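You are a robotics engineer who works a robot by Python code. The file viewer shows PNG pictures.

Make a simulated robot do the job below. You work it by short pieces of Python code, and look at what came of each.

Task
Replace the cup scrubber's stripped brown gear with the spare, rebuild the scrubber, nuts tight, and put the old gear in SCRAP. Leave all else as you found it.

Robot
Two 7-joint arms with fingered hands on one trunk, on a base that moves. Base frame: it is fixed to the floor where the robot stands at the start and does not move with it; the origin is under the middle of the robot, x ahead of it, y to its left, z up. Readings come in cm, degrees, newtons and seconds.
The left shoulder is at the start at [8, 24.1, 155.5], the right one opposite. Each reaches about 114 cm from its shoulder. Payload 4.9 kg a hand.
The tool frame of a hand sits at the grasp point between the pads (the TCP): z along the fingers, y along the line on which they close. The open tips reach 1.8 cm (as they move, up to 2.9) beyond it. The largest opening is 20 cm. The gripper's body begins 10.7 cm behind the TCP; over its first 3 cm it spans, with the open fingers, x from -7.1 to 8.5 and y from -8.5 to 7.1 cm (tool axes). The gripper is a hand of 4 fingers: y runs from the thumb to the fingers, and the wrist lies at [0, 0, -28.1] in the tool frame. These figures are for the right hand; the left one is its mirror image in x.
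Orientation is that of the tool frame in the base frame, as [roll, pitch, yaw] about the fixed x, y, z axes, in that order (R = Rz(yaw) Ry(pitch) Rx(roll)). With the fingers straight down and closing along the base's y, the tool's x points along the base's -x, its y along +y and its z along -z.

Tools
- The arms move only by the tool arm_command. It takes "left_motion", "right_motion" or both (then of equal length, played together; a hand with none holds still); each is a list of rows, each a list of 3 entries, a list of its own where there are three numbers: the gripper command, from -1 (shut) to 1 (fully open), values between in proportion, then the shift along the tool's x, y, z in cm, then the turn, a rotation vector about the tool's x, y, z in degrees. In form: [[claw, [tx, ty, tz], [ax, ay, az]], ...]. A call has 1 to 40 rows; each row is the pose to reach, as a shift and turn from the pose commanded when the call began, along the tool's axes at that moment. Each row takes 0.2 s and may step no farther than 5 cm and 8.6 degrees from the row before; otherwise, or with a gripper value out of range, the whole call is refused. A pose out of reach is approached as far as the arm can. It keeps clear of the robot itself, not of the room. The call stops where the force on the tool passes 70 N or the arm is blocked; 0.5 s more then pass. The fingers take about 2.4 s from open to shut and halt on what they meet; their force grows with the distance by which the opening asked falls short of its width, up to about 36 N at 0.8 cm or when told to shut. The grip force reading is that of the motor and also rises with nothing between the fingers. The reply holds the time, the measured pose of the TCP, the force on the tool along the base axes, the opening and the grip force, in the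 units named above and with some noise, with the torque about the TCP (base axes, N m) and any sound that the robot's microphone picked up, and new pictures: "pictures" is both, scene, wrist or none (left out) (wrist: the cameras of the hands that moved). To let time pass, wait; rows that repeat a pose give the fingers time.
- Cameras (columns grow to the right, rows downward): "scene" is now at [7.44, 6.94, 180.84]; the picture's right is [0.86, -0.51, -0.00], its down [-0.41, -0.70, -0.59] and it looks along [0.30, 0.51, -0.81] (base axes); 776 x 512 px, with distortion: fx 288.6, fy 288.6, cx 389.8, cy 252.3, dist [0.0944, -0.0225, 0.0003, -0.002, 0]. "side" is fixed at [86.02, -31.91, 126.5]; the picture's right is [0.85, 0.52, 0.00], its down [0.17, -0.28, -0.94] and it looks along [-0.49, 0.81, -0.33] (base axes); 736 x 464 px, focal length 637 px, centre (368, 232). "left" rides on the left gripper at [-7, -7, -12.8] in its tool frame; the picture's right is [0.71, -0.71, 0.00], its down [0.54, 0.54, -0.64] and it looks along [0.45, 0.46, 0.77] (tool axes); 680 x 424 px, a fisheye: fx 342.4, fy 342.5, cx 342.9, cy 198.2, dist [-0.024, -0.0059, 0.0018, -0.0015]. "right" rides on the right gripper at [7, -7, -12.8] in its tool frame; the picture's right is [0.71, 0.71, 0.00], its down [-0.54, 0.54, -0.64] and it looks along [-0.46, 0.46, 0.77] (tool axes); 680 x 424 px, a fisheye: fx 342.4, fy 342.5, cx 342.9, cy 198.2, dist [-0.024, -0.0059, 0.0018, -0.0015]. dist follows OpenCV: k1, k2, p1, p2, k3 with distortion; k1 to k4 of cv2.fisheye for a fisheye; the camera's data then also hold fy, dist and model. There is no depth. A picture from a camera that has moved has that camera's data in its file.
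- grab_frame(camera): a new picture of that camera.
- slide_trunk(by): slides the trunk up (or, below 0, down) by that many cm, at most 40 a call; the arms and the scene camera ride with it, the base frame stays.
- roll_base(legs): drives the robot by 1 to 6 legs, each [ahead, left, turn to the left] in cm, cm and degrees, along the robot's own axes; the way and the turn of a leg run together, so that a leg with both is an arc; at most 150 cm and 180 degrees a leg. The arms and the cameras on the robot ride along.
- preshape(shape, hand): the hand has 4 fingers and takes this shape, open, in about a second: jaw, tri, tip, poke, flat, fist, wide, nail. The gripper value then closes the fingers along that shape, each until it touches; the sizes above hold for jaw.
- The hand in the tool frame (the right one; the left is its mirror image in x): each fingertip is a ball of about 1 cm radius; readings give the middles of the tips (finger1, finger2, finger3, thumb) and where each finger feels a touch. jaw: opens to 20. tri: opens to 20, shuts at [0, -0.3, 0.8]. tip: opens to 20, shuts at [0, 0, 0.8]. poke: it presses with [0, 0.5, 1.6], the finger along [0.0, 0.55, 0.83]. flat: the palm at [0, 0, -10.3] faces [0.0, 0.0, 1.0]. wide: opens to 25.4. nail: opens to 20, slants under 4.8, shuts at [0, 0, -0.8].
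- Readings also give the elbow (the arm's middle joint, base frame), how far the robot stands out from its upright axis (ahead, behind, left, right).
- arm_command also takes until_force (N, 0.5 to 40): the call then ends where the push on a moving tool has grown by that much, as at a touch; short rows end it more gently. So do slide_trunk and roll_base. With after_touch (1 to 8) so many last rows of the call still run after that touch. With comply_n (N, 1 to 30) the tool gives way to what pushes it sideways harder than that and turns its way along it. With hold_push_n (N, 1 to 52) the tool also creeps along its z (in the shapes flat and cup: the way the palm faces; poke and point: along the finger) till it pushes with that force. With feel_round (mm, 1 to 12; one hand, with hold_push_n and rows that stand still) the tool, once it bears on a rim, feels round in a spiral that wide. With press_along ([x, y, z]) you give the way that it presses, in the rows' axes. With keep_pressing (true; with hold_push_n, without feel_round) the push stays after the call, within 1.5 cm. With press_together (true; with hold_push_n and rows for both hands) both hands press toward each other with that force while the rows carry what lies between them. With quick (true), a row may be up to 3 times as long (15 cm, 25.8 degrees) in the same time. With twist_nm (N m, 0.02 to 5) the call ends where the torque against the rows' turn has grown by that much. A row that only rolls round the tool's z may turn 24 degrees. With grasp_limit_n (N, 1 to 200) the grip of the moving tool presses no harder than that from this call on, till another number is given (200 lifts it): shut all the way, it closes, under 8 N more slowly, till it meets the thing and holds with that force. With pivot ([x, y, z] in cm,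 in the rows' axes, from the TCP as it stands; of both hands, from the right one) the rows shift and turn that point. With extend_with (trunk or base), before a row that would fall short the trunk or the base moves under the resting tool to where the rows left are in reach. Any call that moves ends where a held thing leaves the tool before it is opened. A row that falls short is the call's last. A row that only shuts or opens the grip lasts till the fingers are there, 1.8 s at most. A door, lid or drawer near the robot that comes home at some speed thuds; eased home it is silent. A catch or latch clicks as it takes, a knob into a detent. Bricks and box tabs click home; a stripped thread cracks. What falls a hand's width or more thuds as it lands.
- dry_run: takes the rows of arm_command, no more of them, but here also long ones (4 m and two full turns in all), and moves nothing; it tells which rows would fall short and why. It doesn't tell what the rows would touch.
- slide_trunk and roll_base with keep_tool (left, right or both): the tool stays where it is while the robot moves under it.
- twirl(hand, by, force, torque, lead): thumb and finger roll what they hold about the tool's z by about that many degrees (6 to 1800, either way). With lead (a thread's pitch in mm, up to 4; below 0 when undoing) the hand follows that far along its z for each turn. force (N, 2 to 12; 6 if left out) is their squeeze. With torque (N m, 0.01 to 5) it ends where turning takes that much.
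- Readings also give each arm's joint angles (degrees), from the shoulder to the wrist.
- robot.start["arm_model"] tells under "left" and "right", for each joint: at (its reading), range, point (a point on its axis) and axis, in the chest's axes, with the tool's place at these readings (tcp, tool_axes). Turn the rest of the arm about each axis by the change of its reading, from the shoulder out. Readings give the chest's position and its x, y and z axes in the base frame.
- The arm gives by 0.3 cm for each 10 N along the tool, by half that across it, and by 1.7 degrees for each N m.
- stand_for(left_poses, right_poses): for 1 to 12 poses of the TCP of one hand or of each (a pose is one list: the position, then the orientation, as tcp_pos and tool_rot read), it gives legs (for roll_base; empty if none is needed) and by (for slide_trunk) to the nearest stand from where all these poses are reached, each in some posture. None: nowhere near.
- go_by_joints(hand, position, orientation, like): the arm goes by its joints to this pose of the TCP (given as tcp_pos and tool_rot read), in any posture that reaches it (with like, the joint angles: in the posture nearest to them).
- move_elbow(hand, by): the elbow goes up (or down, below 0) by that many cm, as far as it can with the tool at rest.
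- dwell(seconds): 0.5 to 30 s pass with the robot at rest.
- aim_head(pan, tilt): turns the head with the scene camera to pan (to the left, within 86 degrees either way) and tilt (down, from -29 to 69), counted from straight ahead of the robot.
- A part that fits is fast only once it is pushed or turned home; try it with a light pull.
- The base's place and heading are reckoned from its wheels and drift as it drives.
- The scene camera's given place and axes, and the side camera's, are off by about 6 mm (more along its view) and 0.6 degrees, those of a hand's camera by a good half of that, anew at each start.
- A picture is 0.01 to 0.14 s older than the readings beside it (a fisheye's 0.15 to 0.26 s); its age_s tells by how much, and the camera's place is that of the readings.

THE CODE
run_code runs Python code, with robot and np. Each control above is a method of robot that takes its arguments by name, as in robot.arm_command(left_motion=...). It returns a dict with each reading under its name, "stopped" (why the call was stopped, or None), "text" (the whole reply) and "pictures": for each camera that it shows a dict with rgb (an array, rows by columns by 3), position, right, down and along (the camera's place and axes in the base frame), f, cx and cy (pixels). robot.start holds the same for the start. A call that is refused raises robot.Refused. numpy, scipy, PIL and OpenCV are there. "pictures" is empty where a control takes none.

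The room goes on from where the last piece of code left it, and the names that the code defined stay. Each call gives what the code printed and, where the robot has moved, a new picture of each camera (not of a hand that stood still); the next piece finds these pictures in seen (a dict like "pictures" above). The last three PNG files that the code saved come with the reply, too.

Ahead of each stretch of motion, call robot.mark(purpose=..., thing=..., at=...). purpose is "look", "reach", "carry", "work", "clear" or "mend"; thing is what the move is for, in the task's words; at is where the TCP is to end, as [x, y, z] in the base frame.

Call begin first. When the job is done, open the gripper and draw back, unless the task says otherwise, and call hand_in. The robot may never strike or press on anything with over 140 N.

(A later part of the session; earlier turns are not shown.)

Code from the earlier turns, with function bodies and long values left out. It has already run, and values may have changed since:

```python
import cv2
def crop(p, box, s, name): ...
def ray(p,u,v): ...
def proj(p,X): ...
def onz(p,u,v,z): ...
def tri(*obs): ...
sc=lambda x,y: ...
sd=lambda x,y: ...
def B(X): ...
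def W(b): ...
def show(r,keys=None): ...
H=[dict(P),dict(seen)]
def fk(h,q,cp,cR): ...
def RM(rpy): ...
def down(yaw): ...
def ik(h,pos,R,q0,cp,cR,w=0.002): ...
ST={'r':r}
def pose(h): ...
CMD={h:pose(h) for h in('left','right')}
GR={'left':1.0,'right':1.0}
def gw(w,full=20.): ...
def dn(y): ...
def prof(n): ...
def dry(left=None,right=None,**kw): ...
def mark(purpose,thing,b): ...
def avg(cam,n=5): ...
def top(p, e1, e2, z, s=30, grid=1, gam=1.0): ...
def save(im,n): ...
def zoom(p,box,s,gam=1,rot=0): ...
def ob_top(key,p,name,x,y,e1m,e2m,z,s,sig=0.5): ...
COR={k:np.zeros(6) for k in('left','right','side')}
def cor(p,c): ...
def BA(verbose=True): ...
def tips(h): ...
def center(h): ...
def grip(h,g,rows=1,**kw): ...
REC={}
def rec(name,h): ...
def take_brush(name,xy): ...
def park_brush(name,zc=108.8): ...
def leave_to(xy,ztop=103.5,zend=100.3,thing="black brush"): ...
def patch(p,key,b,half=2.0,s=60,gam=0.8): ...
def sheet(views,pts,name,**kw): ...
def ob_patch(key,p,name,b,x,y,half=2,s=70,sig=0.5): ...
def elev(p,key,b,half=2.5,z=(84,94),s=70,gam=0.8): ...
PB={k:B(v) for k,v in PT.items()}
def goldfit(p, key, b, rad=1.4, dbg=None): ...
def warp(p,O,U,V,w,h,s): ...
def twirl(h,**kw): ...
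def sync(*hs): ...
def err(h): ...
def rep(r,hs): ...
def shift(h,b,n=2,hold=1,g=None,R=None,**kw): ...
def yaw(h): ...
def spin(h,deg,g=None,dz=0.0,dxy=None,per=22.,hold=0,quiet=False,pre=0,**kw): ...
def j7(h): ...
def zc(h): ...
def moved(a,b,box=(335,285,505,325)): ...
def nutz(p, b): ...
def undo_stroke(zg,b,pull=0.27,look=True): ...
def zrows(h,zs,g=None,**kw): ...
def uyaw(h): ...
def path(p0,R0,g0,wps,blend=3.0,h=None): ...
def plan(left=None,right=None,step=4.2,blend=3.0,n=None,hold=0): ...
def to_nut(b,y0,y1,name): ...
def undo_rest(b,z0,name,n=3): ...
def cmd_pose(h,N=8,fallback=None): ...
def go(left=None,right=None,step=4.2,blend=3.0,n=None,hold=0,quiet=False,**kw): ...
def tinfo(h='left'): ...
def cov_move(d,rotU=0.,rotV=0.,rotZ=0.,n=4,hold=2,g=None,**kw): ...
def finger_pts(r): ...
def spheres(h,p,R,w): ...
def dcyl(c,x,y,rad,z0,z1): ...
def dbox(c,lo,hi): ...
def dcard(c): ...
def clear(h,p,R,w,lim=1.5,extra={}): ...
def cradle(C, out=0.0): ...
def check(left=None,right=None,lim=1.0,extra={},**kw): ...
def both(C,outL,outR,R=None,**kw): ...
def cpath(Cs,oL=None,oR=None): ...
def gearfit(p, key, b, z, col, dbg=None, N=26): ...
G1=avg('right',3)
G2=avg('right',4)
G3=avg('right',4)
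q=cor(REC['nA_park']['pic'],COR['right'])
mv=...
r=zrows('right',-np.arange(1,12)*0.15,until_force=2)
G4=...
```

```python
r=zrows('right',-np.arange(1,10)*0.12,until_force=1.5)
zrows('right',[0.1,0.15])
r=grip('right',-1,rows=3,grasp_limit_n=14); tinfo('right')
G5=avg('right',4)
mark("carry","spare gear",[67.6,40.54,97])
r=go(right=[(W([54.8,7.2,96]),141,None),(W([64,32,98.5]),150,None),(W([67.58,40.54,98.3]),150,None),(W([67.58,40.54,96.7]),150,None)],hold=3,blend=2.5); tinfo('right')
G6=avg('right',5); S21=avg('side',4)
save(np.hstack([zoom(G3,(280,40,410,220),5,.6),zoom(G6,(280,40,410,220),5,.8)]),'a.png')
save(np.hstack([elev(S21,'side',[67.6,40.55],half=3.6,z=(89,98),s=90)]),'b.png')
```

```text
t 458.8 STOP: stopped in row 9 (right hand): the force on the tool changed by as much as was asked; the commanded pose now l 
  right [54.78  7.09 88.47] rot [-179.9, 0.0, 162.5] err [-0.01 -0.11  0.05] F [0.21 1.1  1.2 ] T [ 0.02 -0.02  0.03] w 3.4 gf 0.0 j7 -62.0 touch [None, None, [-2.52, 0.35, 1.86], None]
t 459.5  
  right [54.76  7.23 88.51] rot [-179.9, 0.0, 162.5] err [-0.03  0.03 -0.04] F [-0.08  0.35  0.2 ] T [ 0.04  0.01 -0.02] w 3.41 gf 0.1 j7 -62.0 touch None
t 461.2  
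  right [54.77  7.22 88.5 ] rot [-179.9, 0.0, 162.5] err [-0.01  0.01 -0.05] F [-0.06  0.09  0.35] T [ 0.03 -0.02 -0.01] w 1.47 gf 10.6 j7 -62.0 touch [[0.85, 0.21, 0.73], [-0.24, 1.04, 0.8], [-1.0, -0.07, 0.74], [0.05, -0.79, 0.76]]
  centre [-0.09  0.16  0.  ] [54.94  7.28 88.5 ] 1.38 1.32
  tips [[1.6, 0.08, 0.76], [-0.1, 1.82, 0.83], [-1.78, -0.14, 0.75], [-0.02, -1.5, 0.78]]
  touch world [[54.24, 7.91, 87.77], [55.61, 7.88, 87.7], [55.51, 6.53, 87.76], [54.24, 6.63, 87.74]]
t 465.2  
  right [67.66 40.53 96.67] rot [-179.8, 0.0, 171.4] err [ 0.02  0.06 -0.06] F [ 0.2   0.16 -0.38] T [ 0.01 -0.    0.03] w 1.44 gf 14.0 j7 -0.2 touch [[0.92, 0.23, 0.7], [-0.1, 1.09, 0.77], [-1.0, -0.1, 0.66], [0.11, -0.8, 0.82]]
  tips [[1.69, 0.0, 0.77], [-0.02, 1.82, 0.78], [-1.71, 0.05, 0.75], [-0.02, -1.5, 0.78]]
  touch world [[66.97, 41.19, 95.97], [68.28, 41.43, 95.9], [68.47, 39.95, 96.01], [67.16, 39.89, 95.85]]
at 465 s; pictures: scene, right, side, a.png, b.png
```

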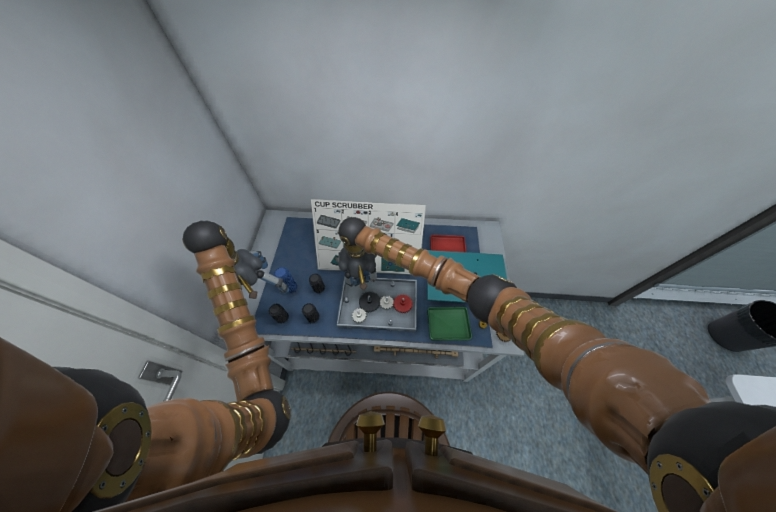

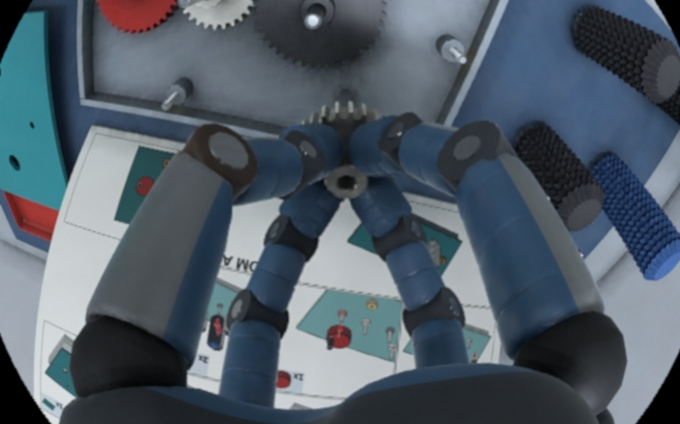

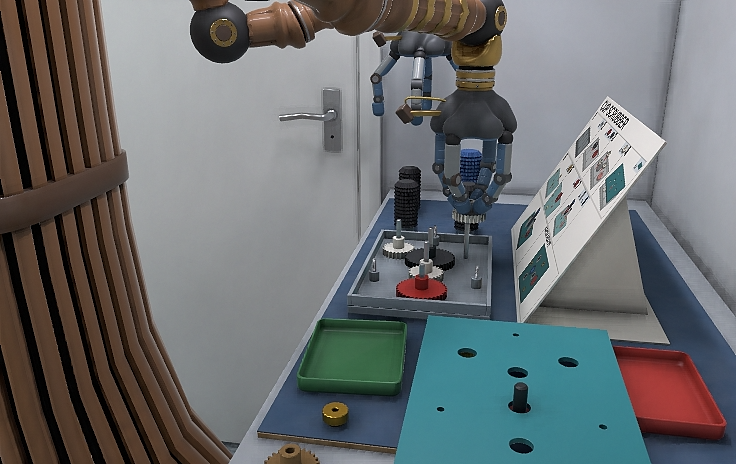

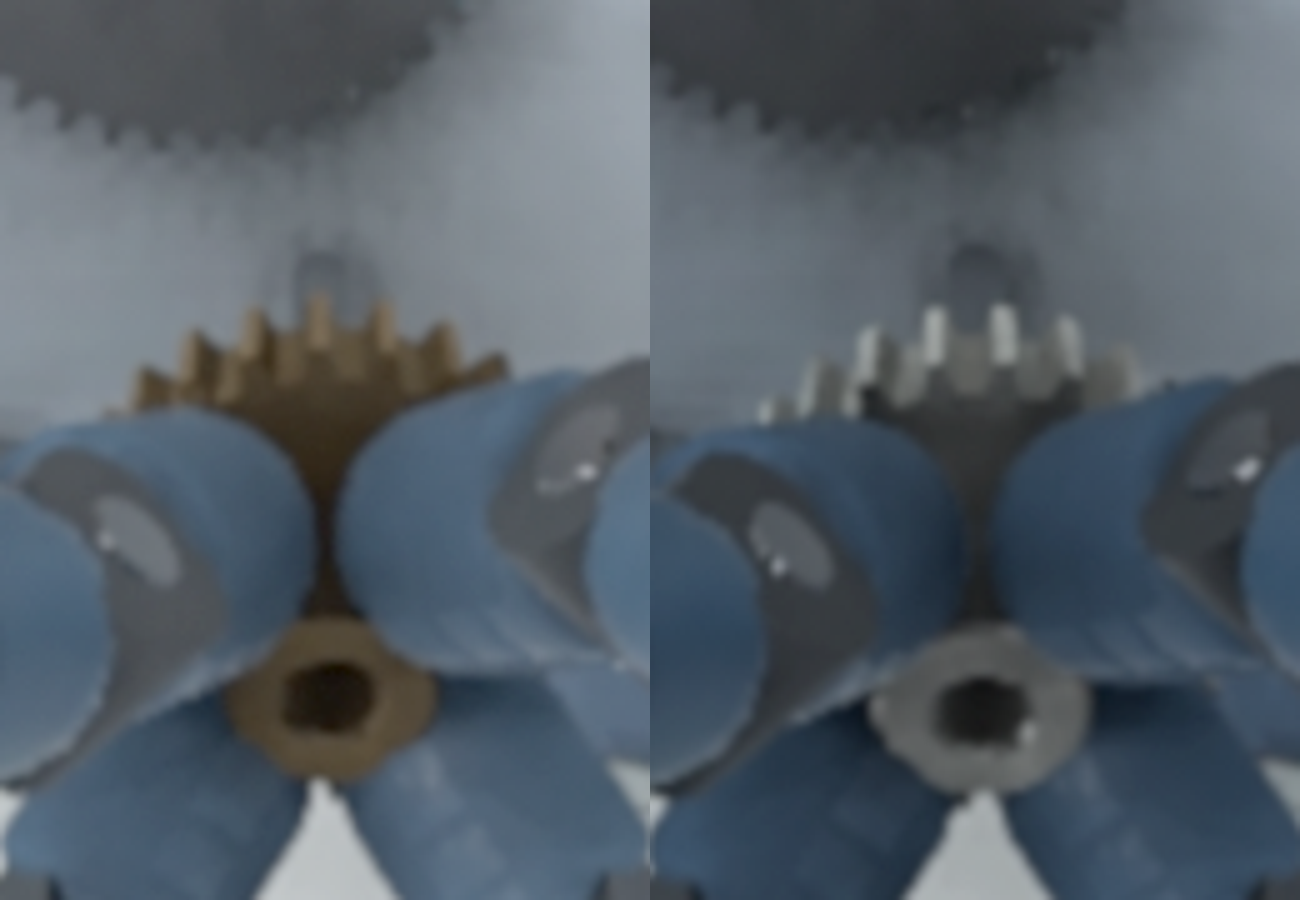

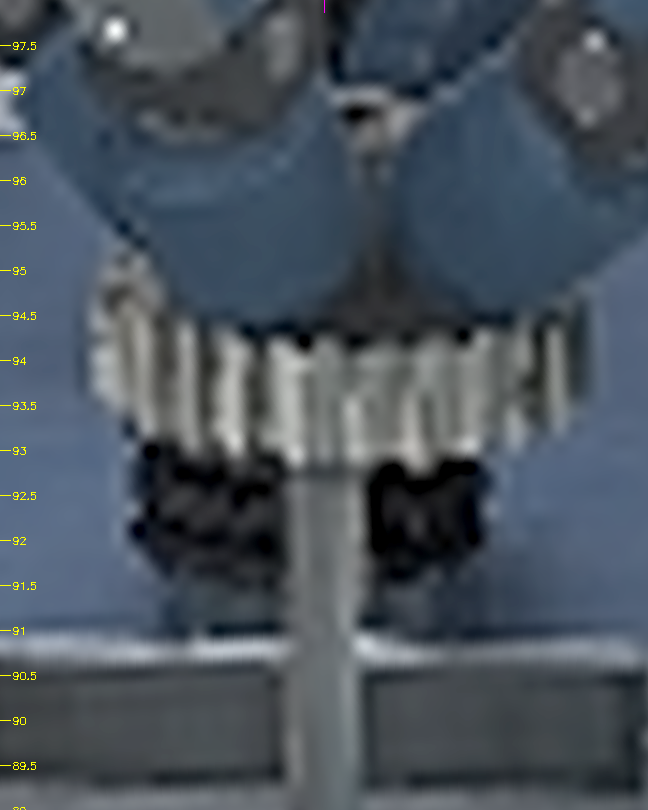

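```python
import inspect
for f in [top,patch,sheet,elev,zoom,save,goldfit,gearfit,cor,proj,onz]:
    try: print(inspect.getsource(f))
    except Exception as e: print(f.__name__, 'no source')
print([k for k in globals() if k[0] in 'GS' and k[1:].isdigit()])
print(COR.keys())
A1=avg('right',5); A2=avg('side',5); A3=avg('scene',5)
from PIL import Image
Image.fromarray(A1['rgb']).resize((1360,848),Image.LANCZOS).save('a1.png')
Image.fromarray(A2['rgb']).resize((1472,928),Image.LANCZOS).save('a2.png')
Image.fromarray(A3['rgb']).resize((1552,1024),Image.LANCZOS).save('a3.png')
```

```text
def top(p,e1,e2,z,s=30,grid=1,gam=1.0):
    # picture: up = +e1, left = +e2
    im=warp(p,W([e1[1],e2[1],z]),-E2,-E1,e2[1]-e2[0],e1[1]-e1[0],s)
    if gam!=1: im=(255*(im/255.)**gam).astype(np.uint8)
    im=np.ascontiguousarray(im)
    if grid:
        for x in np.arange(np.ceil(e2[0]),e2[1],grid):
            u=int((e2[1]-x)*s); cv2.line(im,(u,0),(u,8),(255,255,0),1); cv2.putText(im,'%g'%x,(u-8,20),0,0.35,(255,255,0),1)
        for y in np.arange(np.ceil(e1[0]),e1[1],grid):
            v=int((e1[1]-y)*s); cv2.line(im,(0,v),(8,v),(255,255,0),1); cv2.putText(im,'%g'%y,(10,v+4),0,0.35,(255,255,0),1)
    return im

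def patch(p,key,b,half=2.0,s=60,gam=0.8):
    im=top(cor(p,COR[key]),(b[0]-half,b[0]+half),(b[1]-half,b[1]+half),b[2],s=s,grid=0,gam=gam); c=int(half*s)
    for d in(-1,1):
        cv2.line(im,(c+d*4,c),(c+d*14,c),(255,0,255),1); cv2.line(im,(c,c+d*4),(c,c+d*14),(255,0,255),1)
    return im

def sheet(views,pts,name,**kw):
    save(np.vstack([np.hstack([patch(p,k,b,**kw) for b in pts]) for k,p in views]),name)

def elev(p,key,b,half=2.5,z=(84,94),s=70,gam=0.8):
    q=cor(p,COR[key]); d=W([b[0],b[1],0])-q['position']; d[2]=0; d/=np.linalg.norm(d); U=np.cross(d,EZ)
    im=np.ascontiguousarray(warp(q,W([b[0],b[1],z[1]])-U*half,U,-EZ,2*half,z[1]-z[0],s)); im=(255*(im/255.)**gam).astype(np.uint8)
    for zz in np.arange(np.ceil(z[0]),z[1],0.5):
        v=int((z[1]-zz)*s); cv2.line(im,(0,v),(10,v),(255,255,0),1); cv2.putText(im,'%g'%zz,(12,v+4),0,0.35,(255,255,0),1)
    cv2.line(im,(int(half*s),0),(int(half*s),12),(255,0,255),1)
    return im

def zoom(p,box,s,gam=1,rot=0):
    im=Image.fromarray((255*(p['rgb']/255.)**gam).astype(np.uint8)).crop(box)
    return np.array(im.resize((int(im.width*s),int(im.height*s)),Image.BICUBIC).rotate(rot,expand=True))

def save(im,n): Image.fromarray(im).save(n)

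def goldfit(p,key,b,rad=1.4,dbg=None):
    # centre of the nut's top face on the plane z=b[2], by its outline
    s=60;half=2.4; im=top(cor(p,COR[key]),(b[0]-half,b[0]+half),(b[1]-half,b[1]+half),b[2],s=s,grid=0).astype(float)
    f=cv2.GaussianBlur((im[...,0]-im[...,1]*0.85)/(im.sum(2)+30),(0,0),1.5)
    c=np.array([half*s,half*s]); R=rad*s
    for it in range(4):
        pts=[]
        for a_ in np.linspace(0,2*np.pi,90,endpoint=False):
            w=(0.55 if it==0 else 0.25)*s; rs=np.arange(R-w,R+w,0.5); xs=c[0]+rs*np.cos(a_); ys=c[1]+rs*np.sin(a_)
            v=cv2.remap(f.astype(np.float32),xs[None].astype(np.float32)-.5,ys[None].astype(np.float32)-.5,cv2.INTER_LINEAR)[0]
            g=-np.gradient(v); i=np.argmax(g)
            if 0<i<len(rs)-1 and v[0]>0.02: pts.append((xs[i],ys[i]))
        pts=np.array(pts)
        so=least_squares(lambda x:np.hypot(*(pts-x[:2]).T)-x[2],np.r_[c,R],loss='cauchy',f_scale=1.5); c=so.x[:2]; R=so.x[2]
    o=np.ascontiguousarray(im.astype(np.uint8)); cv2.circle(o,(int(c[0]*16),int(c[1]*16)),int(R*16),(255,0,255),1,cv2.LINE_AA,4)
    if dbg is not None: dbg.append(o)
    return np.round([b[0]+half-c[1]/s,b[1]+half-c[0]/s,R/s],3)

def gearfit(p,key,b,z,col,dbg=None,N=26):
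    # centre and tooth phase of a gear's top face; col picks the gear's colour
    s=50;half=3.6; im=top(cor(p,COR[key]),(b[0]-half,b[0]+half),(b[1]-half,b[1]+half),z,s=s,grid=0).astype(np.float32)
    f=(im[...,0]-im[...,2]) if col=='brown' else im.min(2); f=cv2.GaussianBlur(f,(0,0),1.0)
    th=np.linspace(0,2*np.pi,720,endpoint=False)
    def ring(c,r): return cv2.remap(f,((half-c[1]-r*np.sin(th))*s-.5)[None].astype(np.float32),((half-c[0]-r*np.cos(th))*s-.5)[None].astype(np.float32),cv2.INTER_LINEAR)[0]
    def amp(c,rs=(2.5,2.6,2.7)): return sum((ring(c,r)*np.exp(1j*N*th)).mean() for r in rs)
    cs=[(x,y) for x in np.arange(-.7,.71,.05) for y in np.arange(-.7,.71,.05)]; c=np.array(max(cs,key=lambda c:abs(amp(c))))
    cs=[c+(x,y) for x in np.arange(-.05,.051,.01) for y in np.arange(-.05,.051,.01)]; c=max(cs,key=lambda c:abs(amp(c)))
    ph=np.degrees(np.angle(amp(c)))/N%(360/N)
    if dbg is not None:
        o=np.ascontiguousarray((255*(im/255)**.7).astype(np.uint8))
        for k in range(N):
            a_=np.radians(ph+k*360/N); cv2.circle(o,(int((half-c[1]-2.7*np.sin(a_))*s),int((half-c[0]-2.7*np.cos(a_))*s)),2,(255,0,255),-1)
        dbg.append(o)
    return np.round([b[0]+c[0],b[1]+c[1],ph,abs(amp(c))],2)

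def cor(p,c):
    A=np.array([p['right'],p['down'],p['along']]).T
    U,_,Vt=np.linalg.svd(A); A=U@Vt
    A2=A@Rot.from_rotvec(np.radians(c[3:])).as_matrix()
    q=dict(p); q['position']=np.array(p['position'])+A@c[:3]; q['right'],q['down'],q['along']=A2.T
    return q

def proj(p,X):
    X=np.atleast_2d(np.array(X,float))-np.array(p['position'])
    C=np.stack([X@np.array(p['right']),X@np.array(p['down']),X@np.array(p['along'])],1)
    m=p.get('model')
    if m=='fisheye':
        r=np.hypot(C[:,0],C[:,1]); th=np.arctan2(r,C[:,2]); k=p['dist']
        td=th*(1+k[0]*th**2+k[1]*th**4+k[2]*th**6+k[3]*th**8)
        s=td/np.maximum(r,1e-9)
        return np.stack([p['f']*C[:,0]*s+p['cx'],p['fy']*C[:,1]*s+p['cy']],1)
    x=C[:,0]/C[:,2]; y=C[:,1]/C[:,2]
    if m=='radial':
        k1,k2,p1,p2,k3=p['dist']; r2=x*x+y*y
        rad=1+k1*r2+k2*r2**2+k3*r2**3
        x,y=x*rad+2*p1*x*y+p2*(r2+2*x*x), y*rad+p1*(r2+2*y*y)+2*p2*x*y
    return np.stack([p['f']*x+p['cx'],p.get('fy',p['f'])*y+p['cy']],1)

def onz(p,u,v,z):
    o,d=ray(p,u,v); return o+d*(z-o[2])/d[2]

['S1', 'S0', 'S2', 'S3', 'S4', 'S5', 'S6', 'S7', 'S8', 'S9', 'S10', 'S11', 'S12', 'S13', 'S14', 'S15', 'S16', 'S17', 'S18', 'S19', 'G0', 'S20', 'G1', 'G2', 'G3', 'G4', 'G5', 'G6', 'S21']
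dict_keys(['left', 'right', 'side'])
at 465 s; pictures: a1.png, a2.png, a3.png
```

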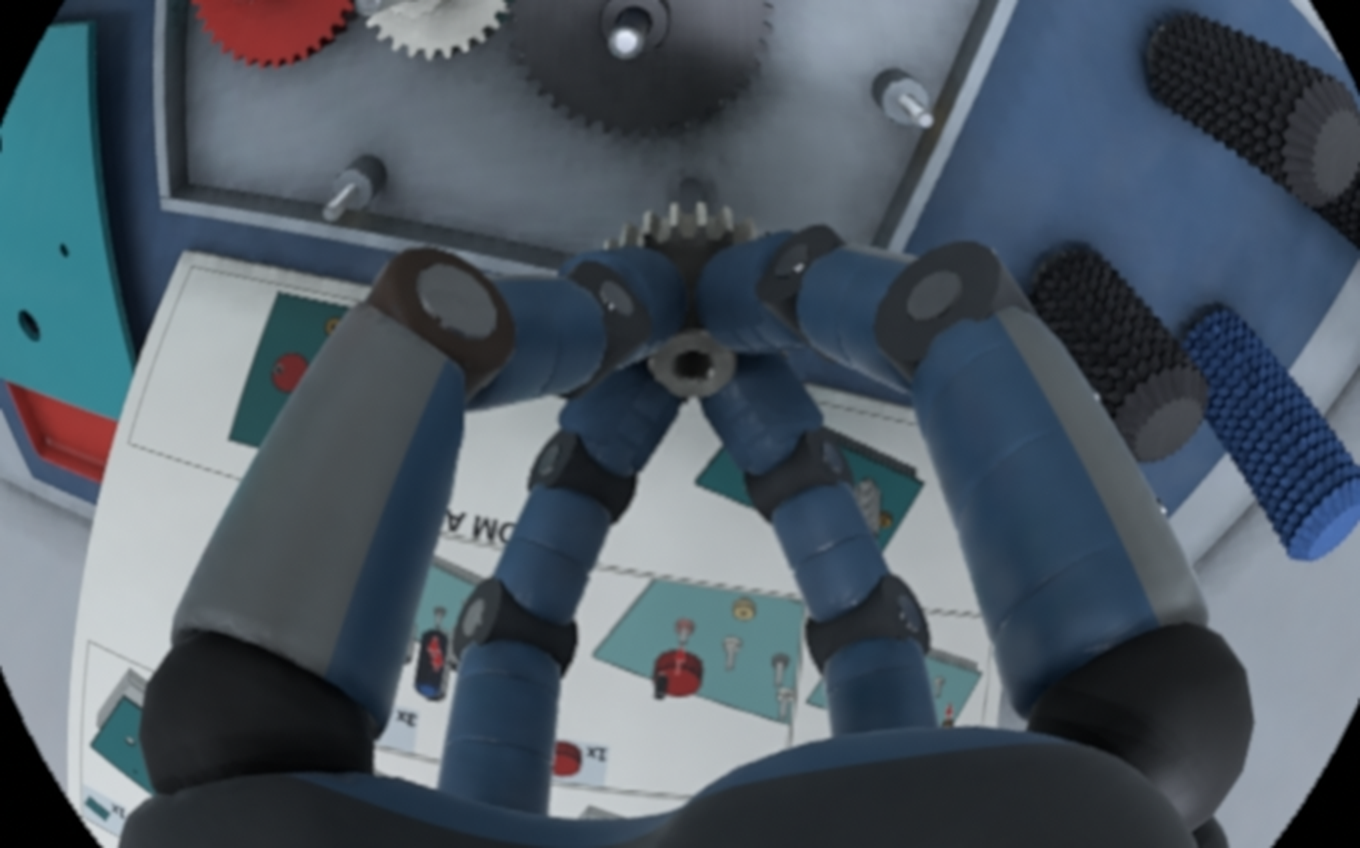

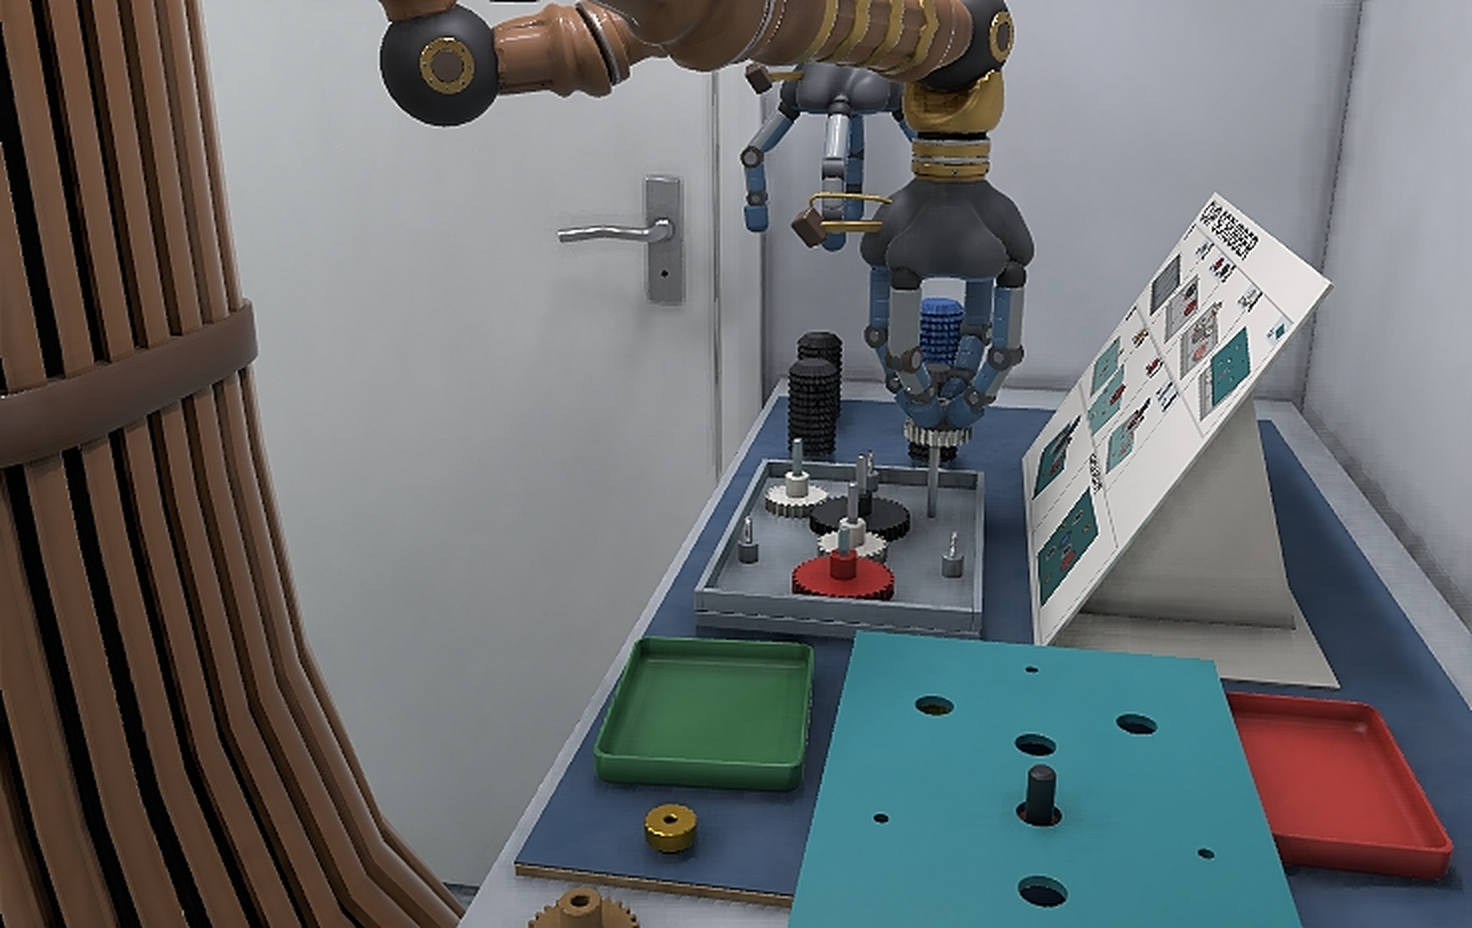

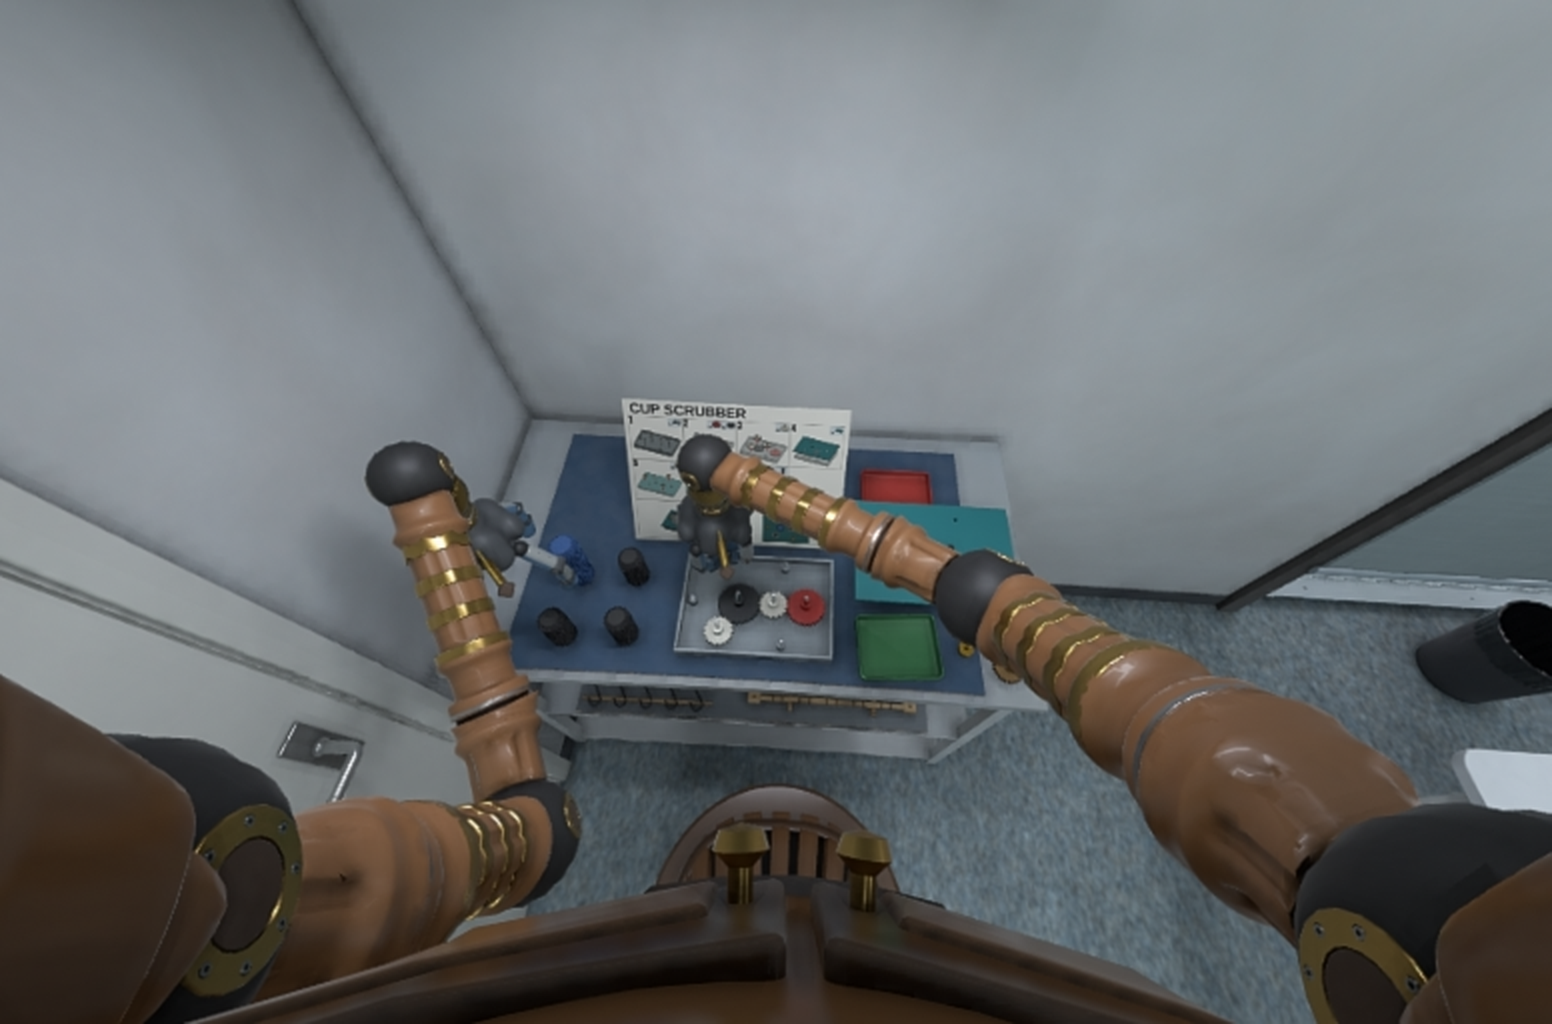

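```python
save(np.hstack([elev(A2,'side',PB['pB'],half=4,z=(86,97),s=60)]),'a1.png')
save(np.vstack([np.hstack([zoom(p,(290,80,400,140),6,0.7) for p in (G3,A1)]),np.hstack([zoom(p,(290,80,400,140),6,0.7) for p in (G2,G4)])]),'a2.png')
for g in (G2,G3,G4,A1): print(B(g['position']),B(g['right']))
print(B(CMD['right'][0]),pose('right'),center('right'))
```

```text
[ 57.8   37.92 102.39] [-0.26  0.97  0.  ]
[ 57.84  37.88 109.61] [-0.26  0.97  0.  ]
[ 44.84   6.33 102.23] [-0.11  0.99  0.  ]
[ 58.05  38.   109.57] [-0.26  0.97 -0.  ]
[67.64 40.47 96.73] (array([48.31, 62.34, 96.67]), array([[-9.88756381e-01,  1.49534432e-01, -5.21975758e-04],
       [ 1.49535343e-01,  9.88750357e-01, -3.45140386e-03],
       [ 0.00000000e+00, -3.49065142e-03, -9.99993908e-01]])) (array([-0.01,  0.16,  0.  ]), array([67.74, 40.67, 96.67]), np.float64(1.4), np.float64(1.32))
at 465 s; pictures: a1.png, a2.png
```

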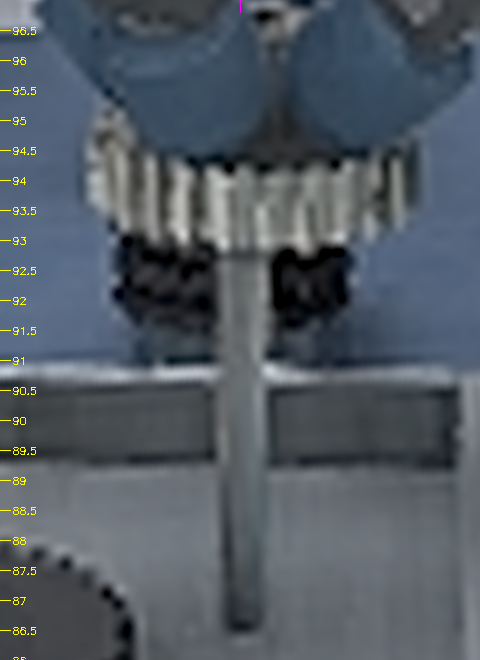

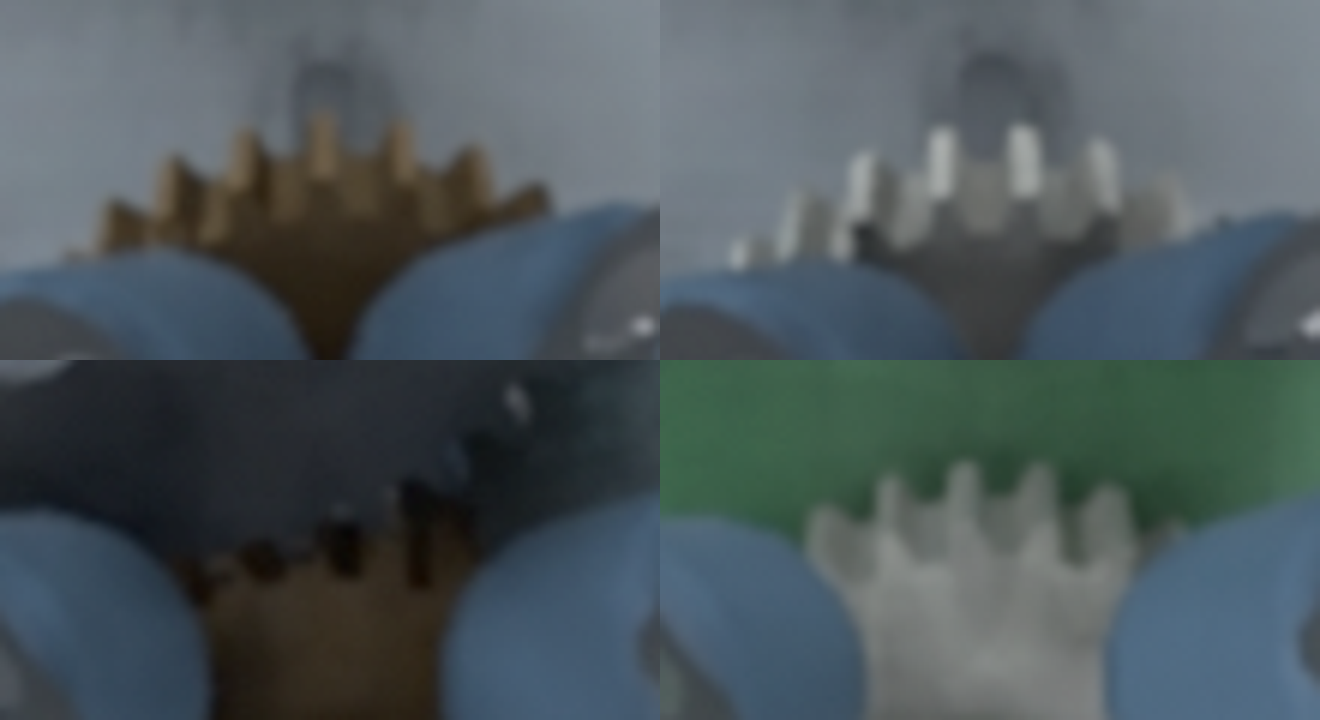

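```python
mark('carry','spare gear',[67.5,40.42,89.8])
r=go(right=[(W([67.48,40.39,96.4]),156.1,None)],n=2,hold=1)
print(center('right')); tinfo('right')
A1=avg('right',4); A2=avg('side',5)
save(np.hstack([elev(A2,'side',PB['pB'],half=4,z=(86,97),s=60)]),'a1.png')
save(np.hstack([zoom(p,(290,80,400,200),6,0.7) for p in (G3,A1)]),'a2.png')
```

```text
t 466.1  
  right [67.6  40.32 96.4 ] rot [-179.7, 0.1, 177.3] err [ 0.12 -0.07  0.  ] F [ 0.37  0.39 -0.7 ] T [ 0.02  0.   -0.02] w 1.41 gf 13.5 j7 -5.6 touch [[0.88, 0.14, 0.66], [-0.1, 1.07, 0.81], [-1.03, 0.0, 0.68], [0.06, -0.89, 0.84]]
(array([-0.01,  0.12,  0.  ]), array([67.66, 40.42, 96.4 ]), np.float64(1.4), np.float64(1.23))
  tips [[1.69, 0.0, 0.77], [0.03, 1.73, 0.84], [-1.71, 0.05, 0.75], [-0.02, -1.5, 0.78]]
  touch world [[66.86, 40.8, 95.74], [68.13, 41.25, 95.58], [68.54, 39.89, 95.72], [67.19, 39.52, 95.56]]
at 466 s; pictures: scene, right, side, a1.png, a2.png
```

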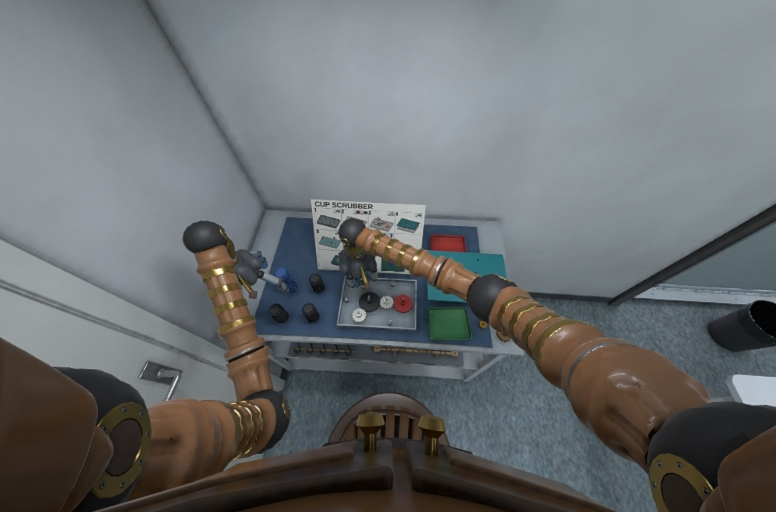

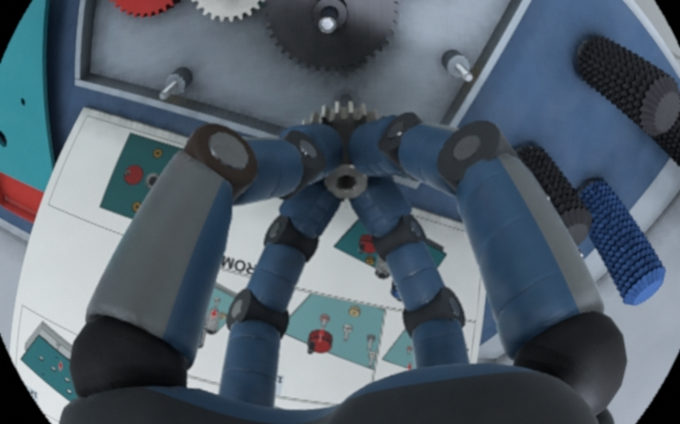

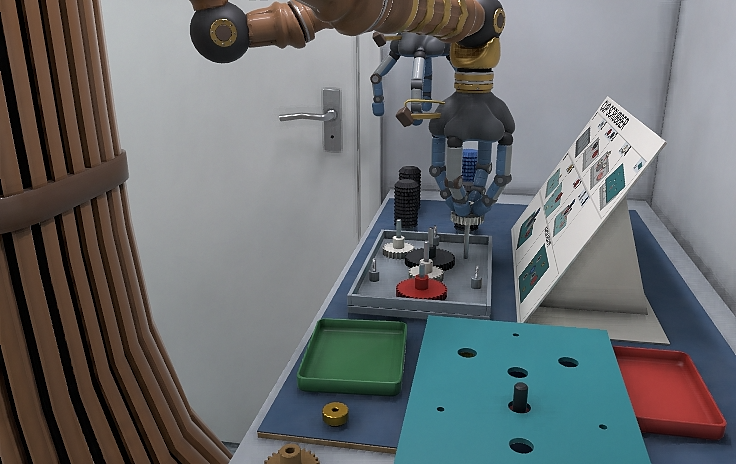

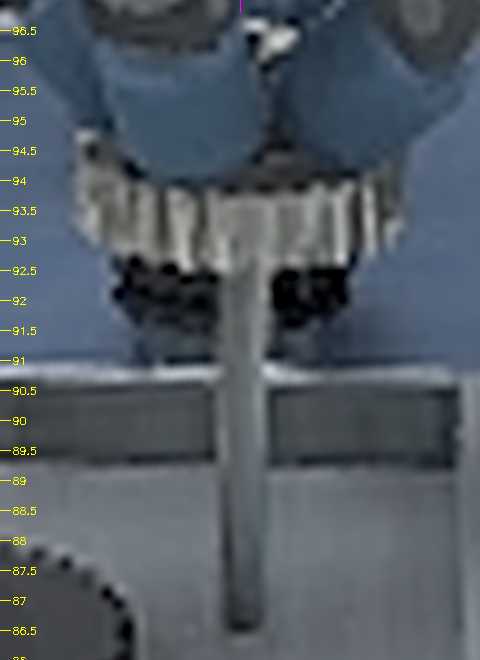

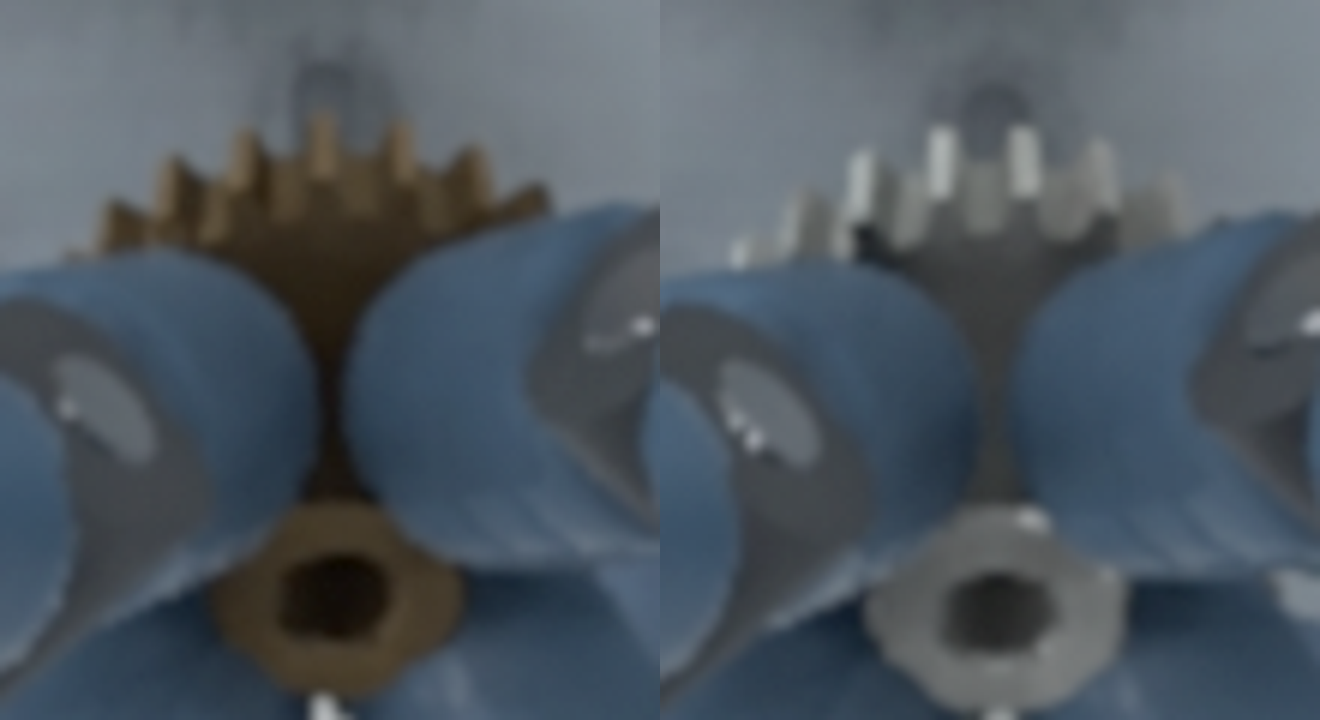

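```python
def prow(h,pts,g=None,**kw):
    # rows through bench offsets (cumulative) from the commanded pose
    p0,R0=CMD[h]; g=GR[h] if g is None else g
    rows=[[g,[float(c) for c in R0.T@W(b)],[0,0,0]] for b in pts]
    r=robot.arm_command(**{h+'_motion':rows},**kw); ST['r']=r; GR[h]=g; sync(h); rep(r,[h]); return r
print(W([0,0,0]))
r=prow('right',[(0,0.09,-z) for z in (0.2,0.45,0.7,1.0,1.4,1.9,2.4,2.9,3.4,3.9,4.4,4.8,5.1,5.35,5.6,5.85,6.1,6.35,6.6,6.8)],until_force=4)
print(center('right')); print(r['text'][-300:])
A1=avg('right',4); A2=avg('side',5)
save(np.hstack([elev(A2,'side',PB['pB'],half=4,z=(85,97),s=60)]),'a1.png')
save(np.hstack([zoom(p,(290,60,400,200),6,0.6) for p in (G2,A1)]),'a2.png')
```

```text
[0. 0. 0.]
t 469.9 STOP: stopped in row 17 (right hand): the force on the tool changed by as much as was asked; the commanded pose now  
  right [67.55 40.48 90.98] rot [-179.8, -0.1, 177.2] err [ 0.08 -0.01  0.02] F [ 1.81 -1.14 -0.5 ] T [ 0.02 -0.03  0.01] w 1.46 gf 14.7 j7 -8.0 touch [[0.86, 0.14, 0.77], [-0.25, 0.99, 0.84], [-1.04, -0.13, 0.71], [0.1, -0.89, 0.74]]
(array([-0.01,  0.09,  0.  ]), array([67.6 , 40.56, 90.98]), np.float64(1.4), np.float64(1.19))
1.8, 29.41, 167.12]
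chest axes: [[0.9355, 0.3532, -0.0037], [-0.3532, 0.9355, -0.0012], [0.003, 0.0025, 1.0]]
head pan, tilt: [3.0, 58.0]
stopped in row 17 (right hand): the force on the tool changed by as much as was asked; the commanded pose now lies on the row's line, as far along as the tool got
at 470 s; pictures: scene, right, side, a1.png, a2.png
```

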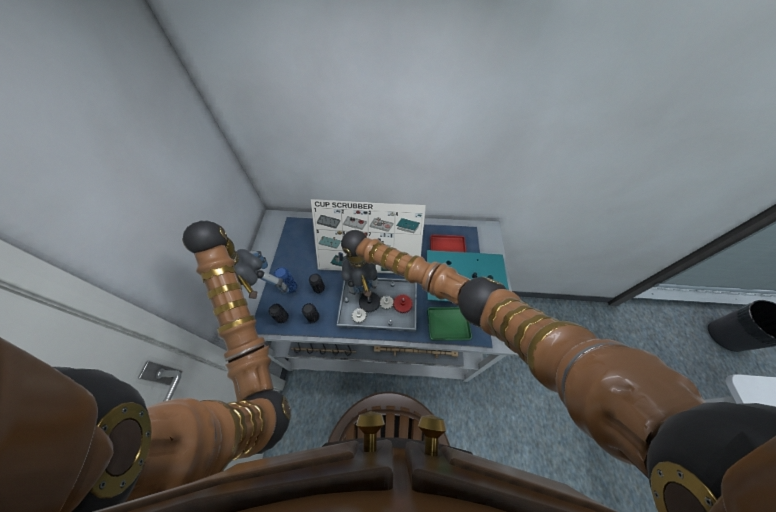

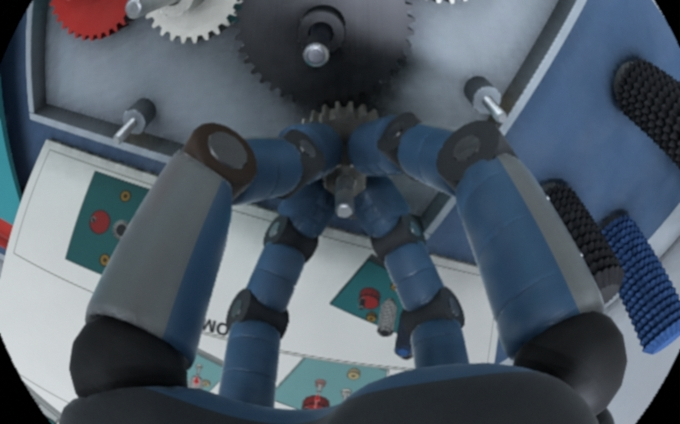

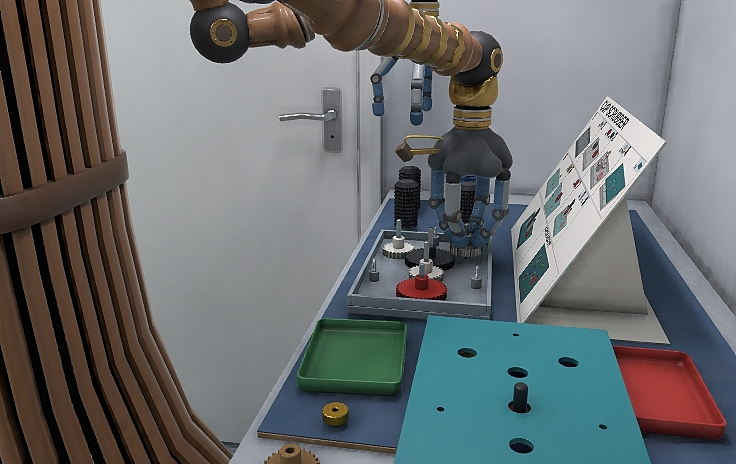

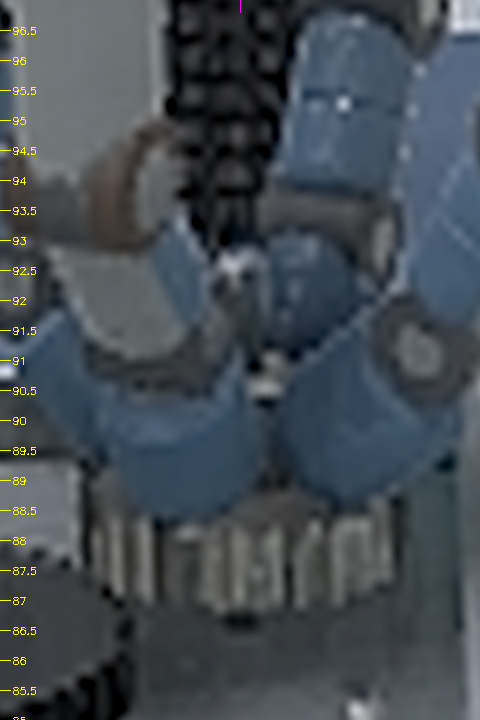

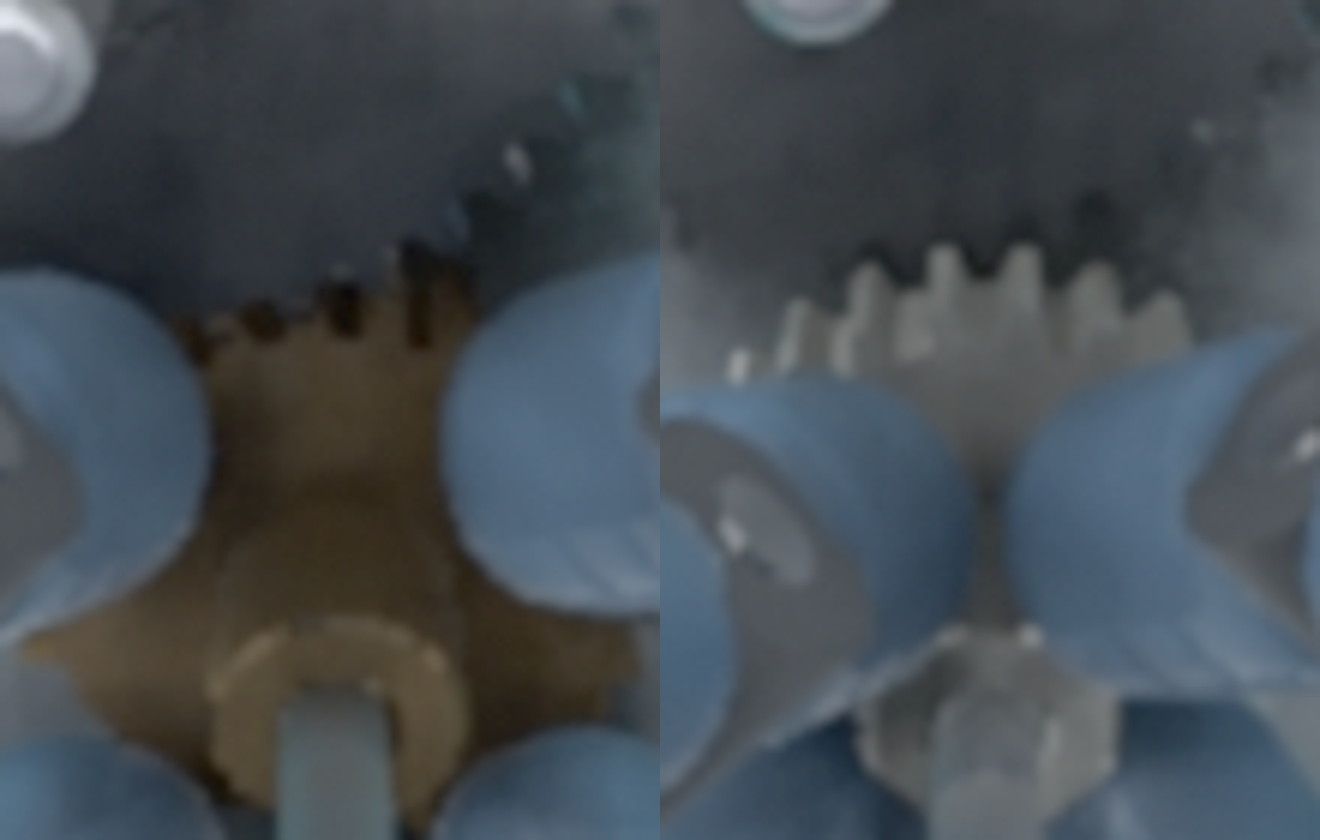

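```python
A1=avg('right',10)
q=cor(A1,COR['right'])
def ringv(q,c,z,r,th):
    X=np.array([W([c[0]+r*np.cos(t),c[1]+r*np.sin(t),z]) for t in th]); uv=proj(q,X).astype(np.float32)
    return cv2.remap(q['rgb'].astype(np.float32).mean(2),uv[None,:,0],uv[None,:,1],cv2.INTER_CUBIC)[0]
im=top(q,(57,71),(32,46),87.75,s=70,gam=0.55); save(im,'a1.png')
im=top(q,(63,68),(36.5,42.5),87.75,s=160,grid=0).astype(float); im=np.clip((im-8)*4,0,255).astype(np.uint8); save(im,'a2.png')
```

```text
at 470 s; pictures: a1.png, a2.png
```

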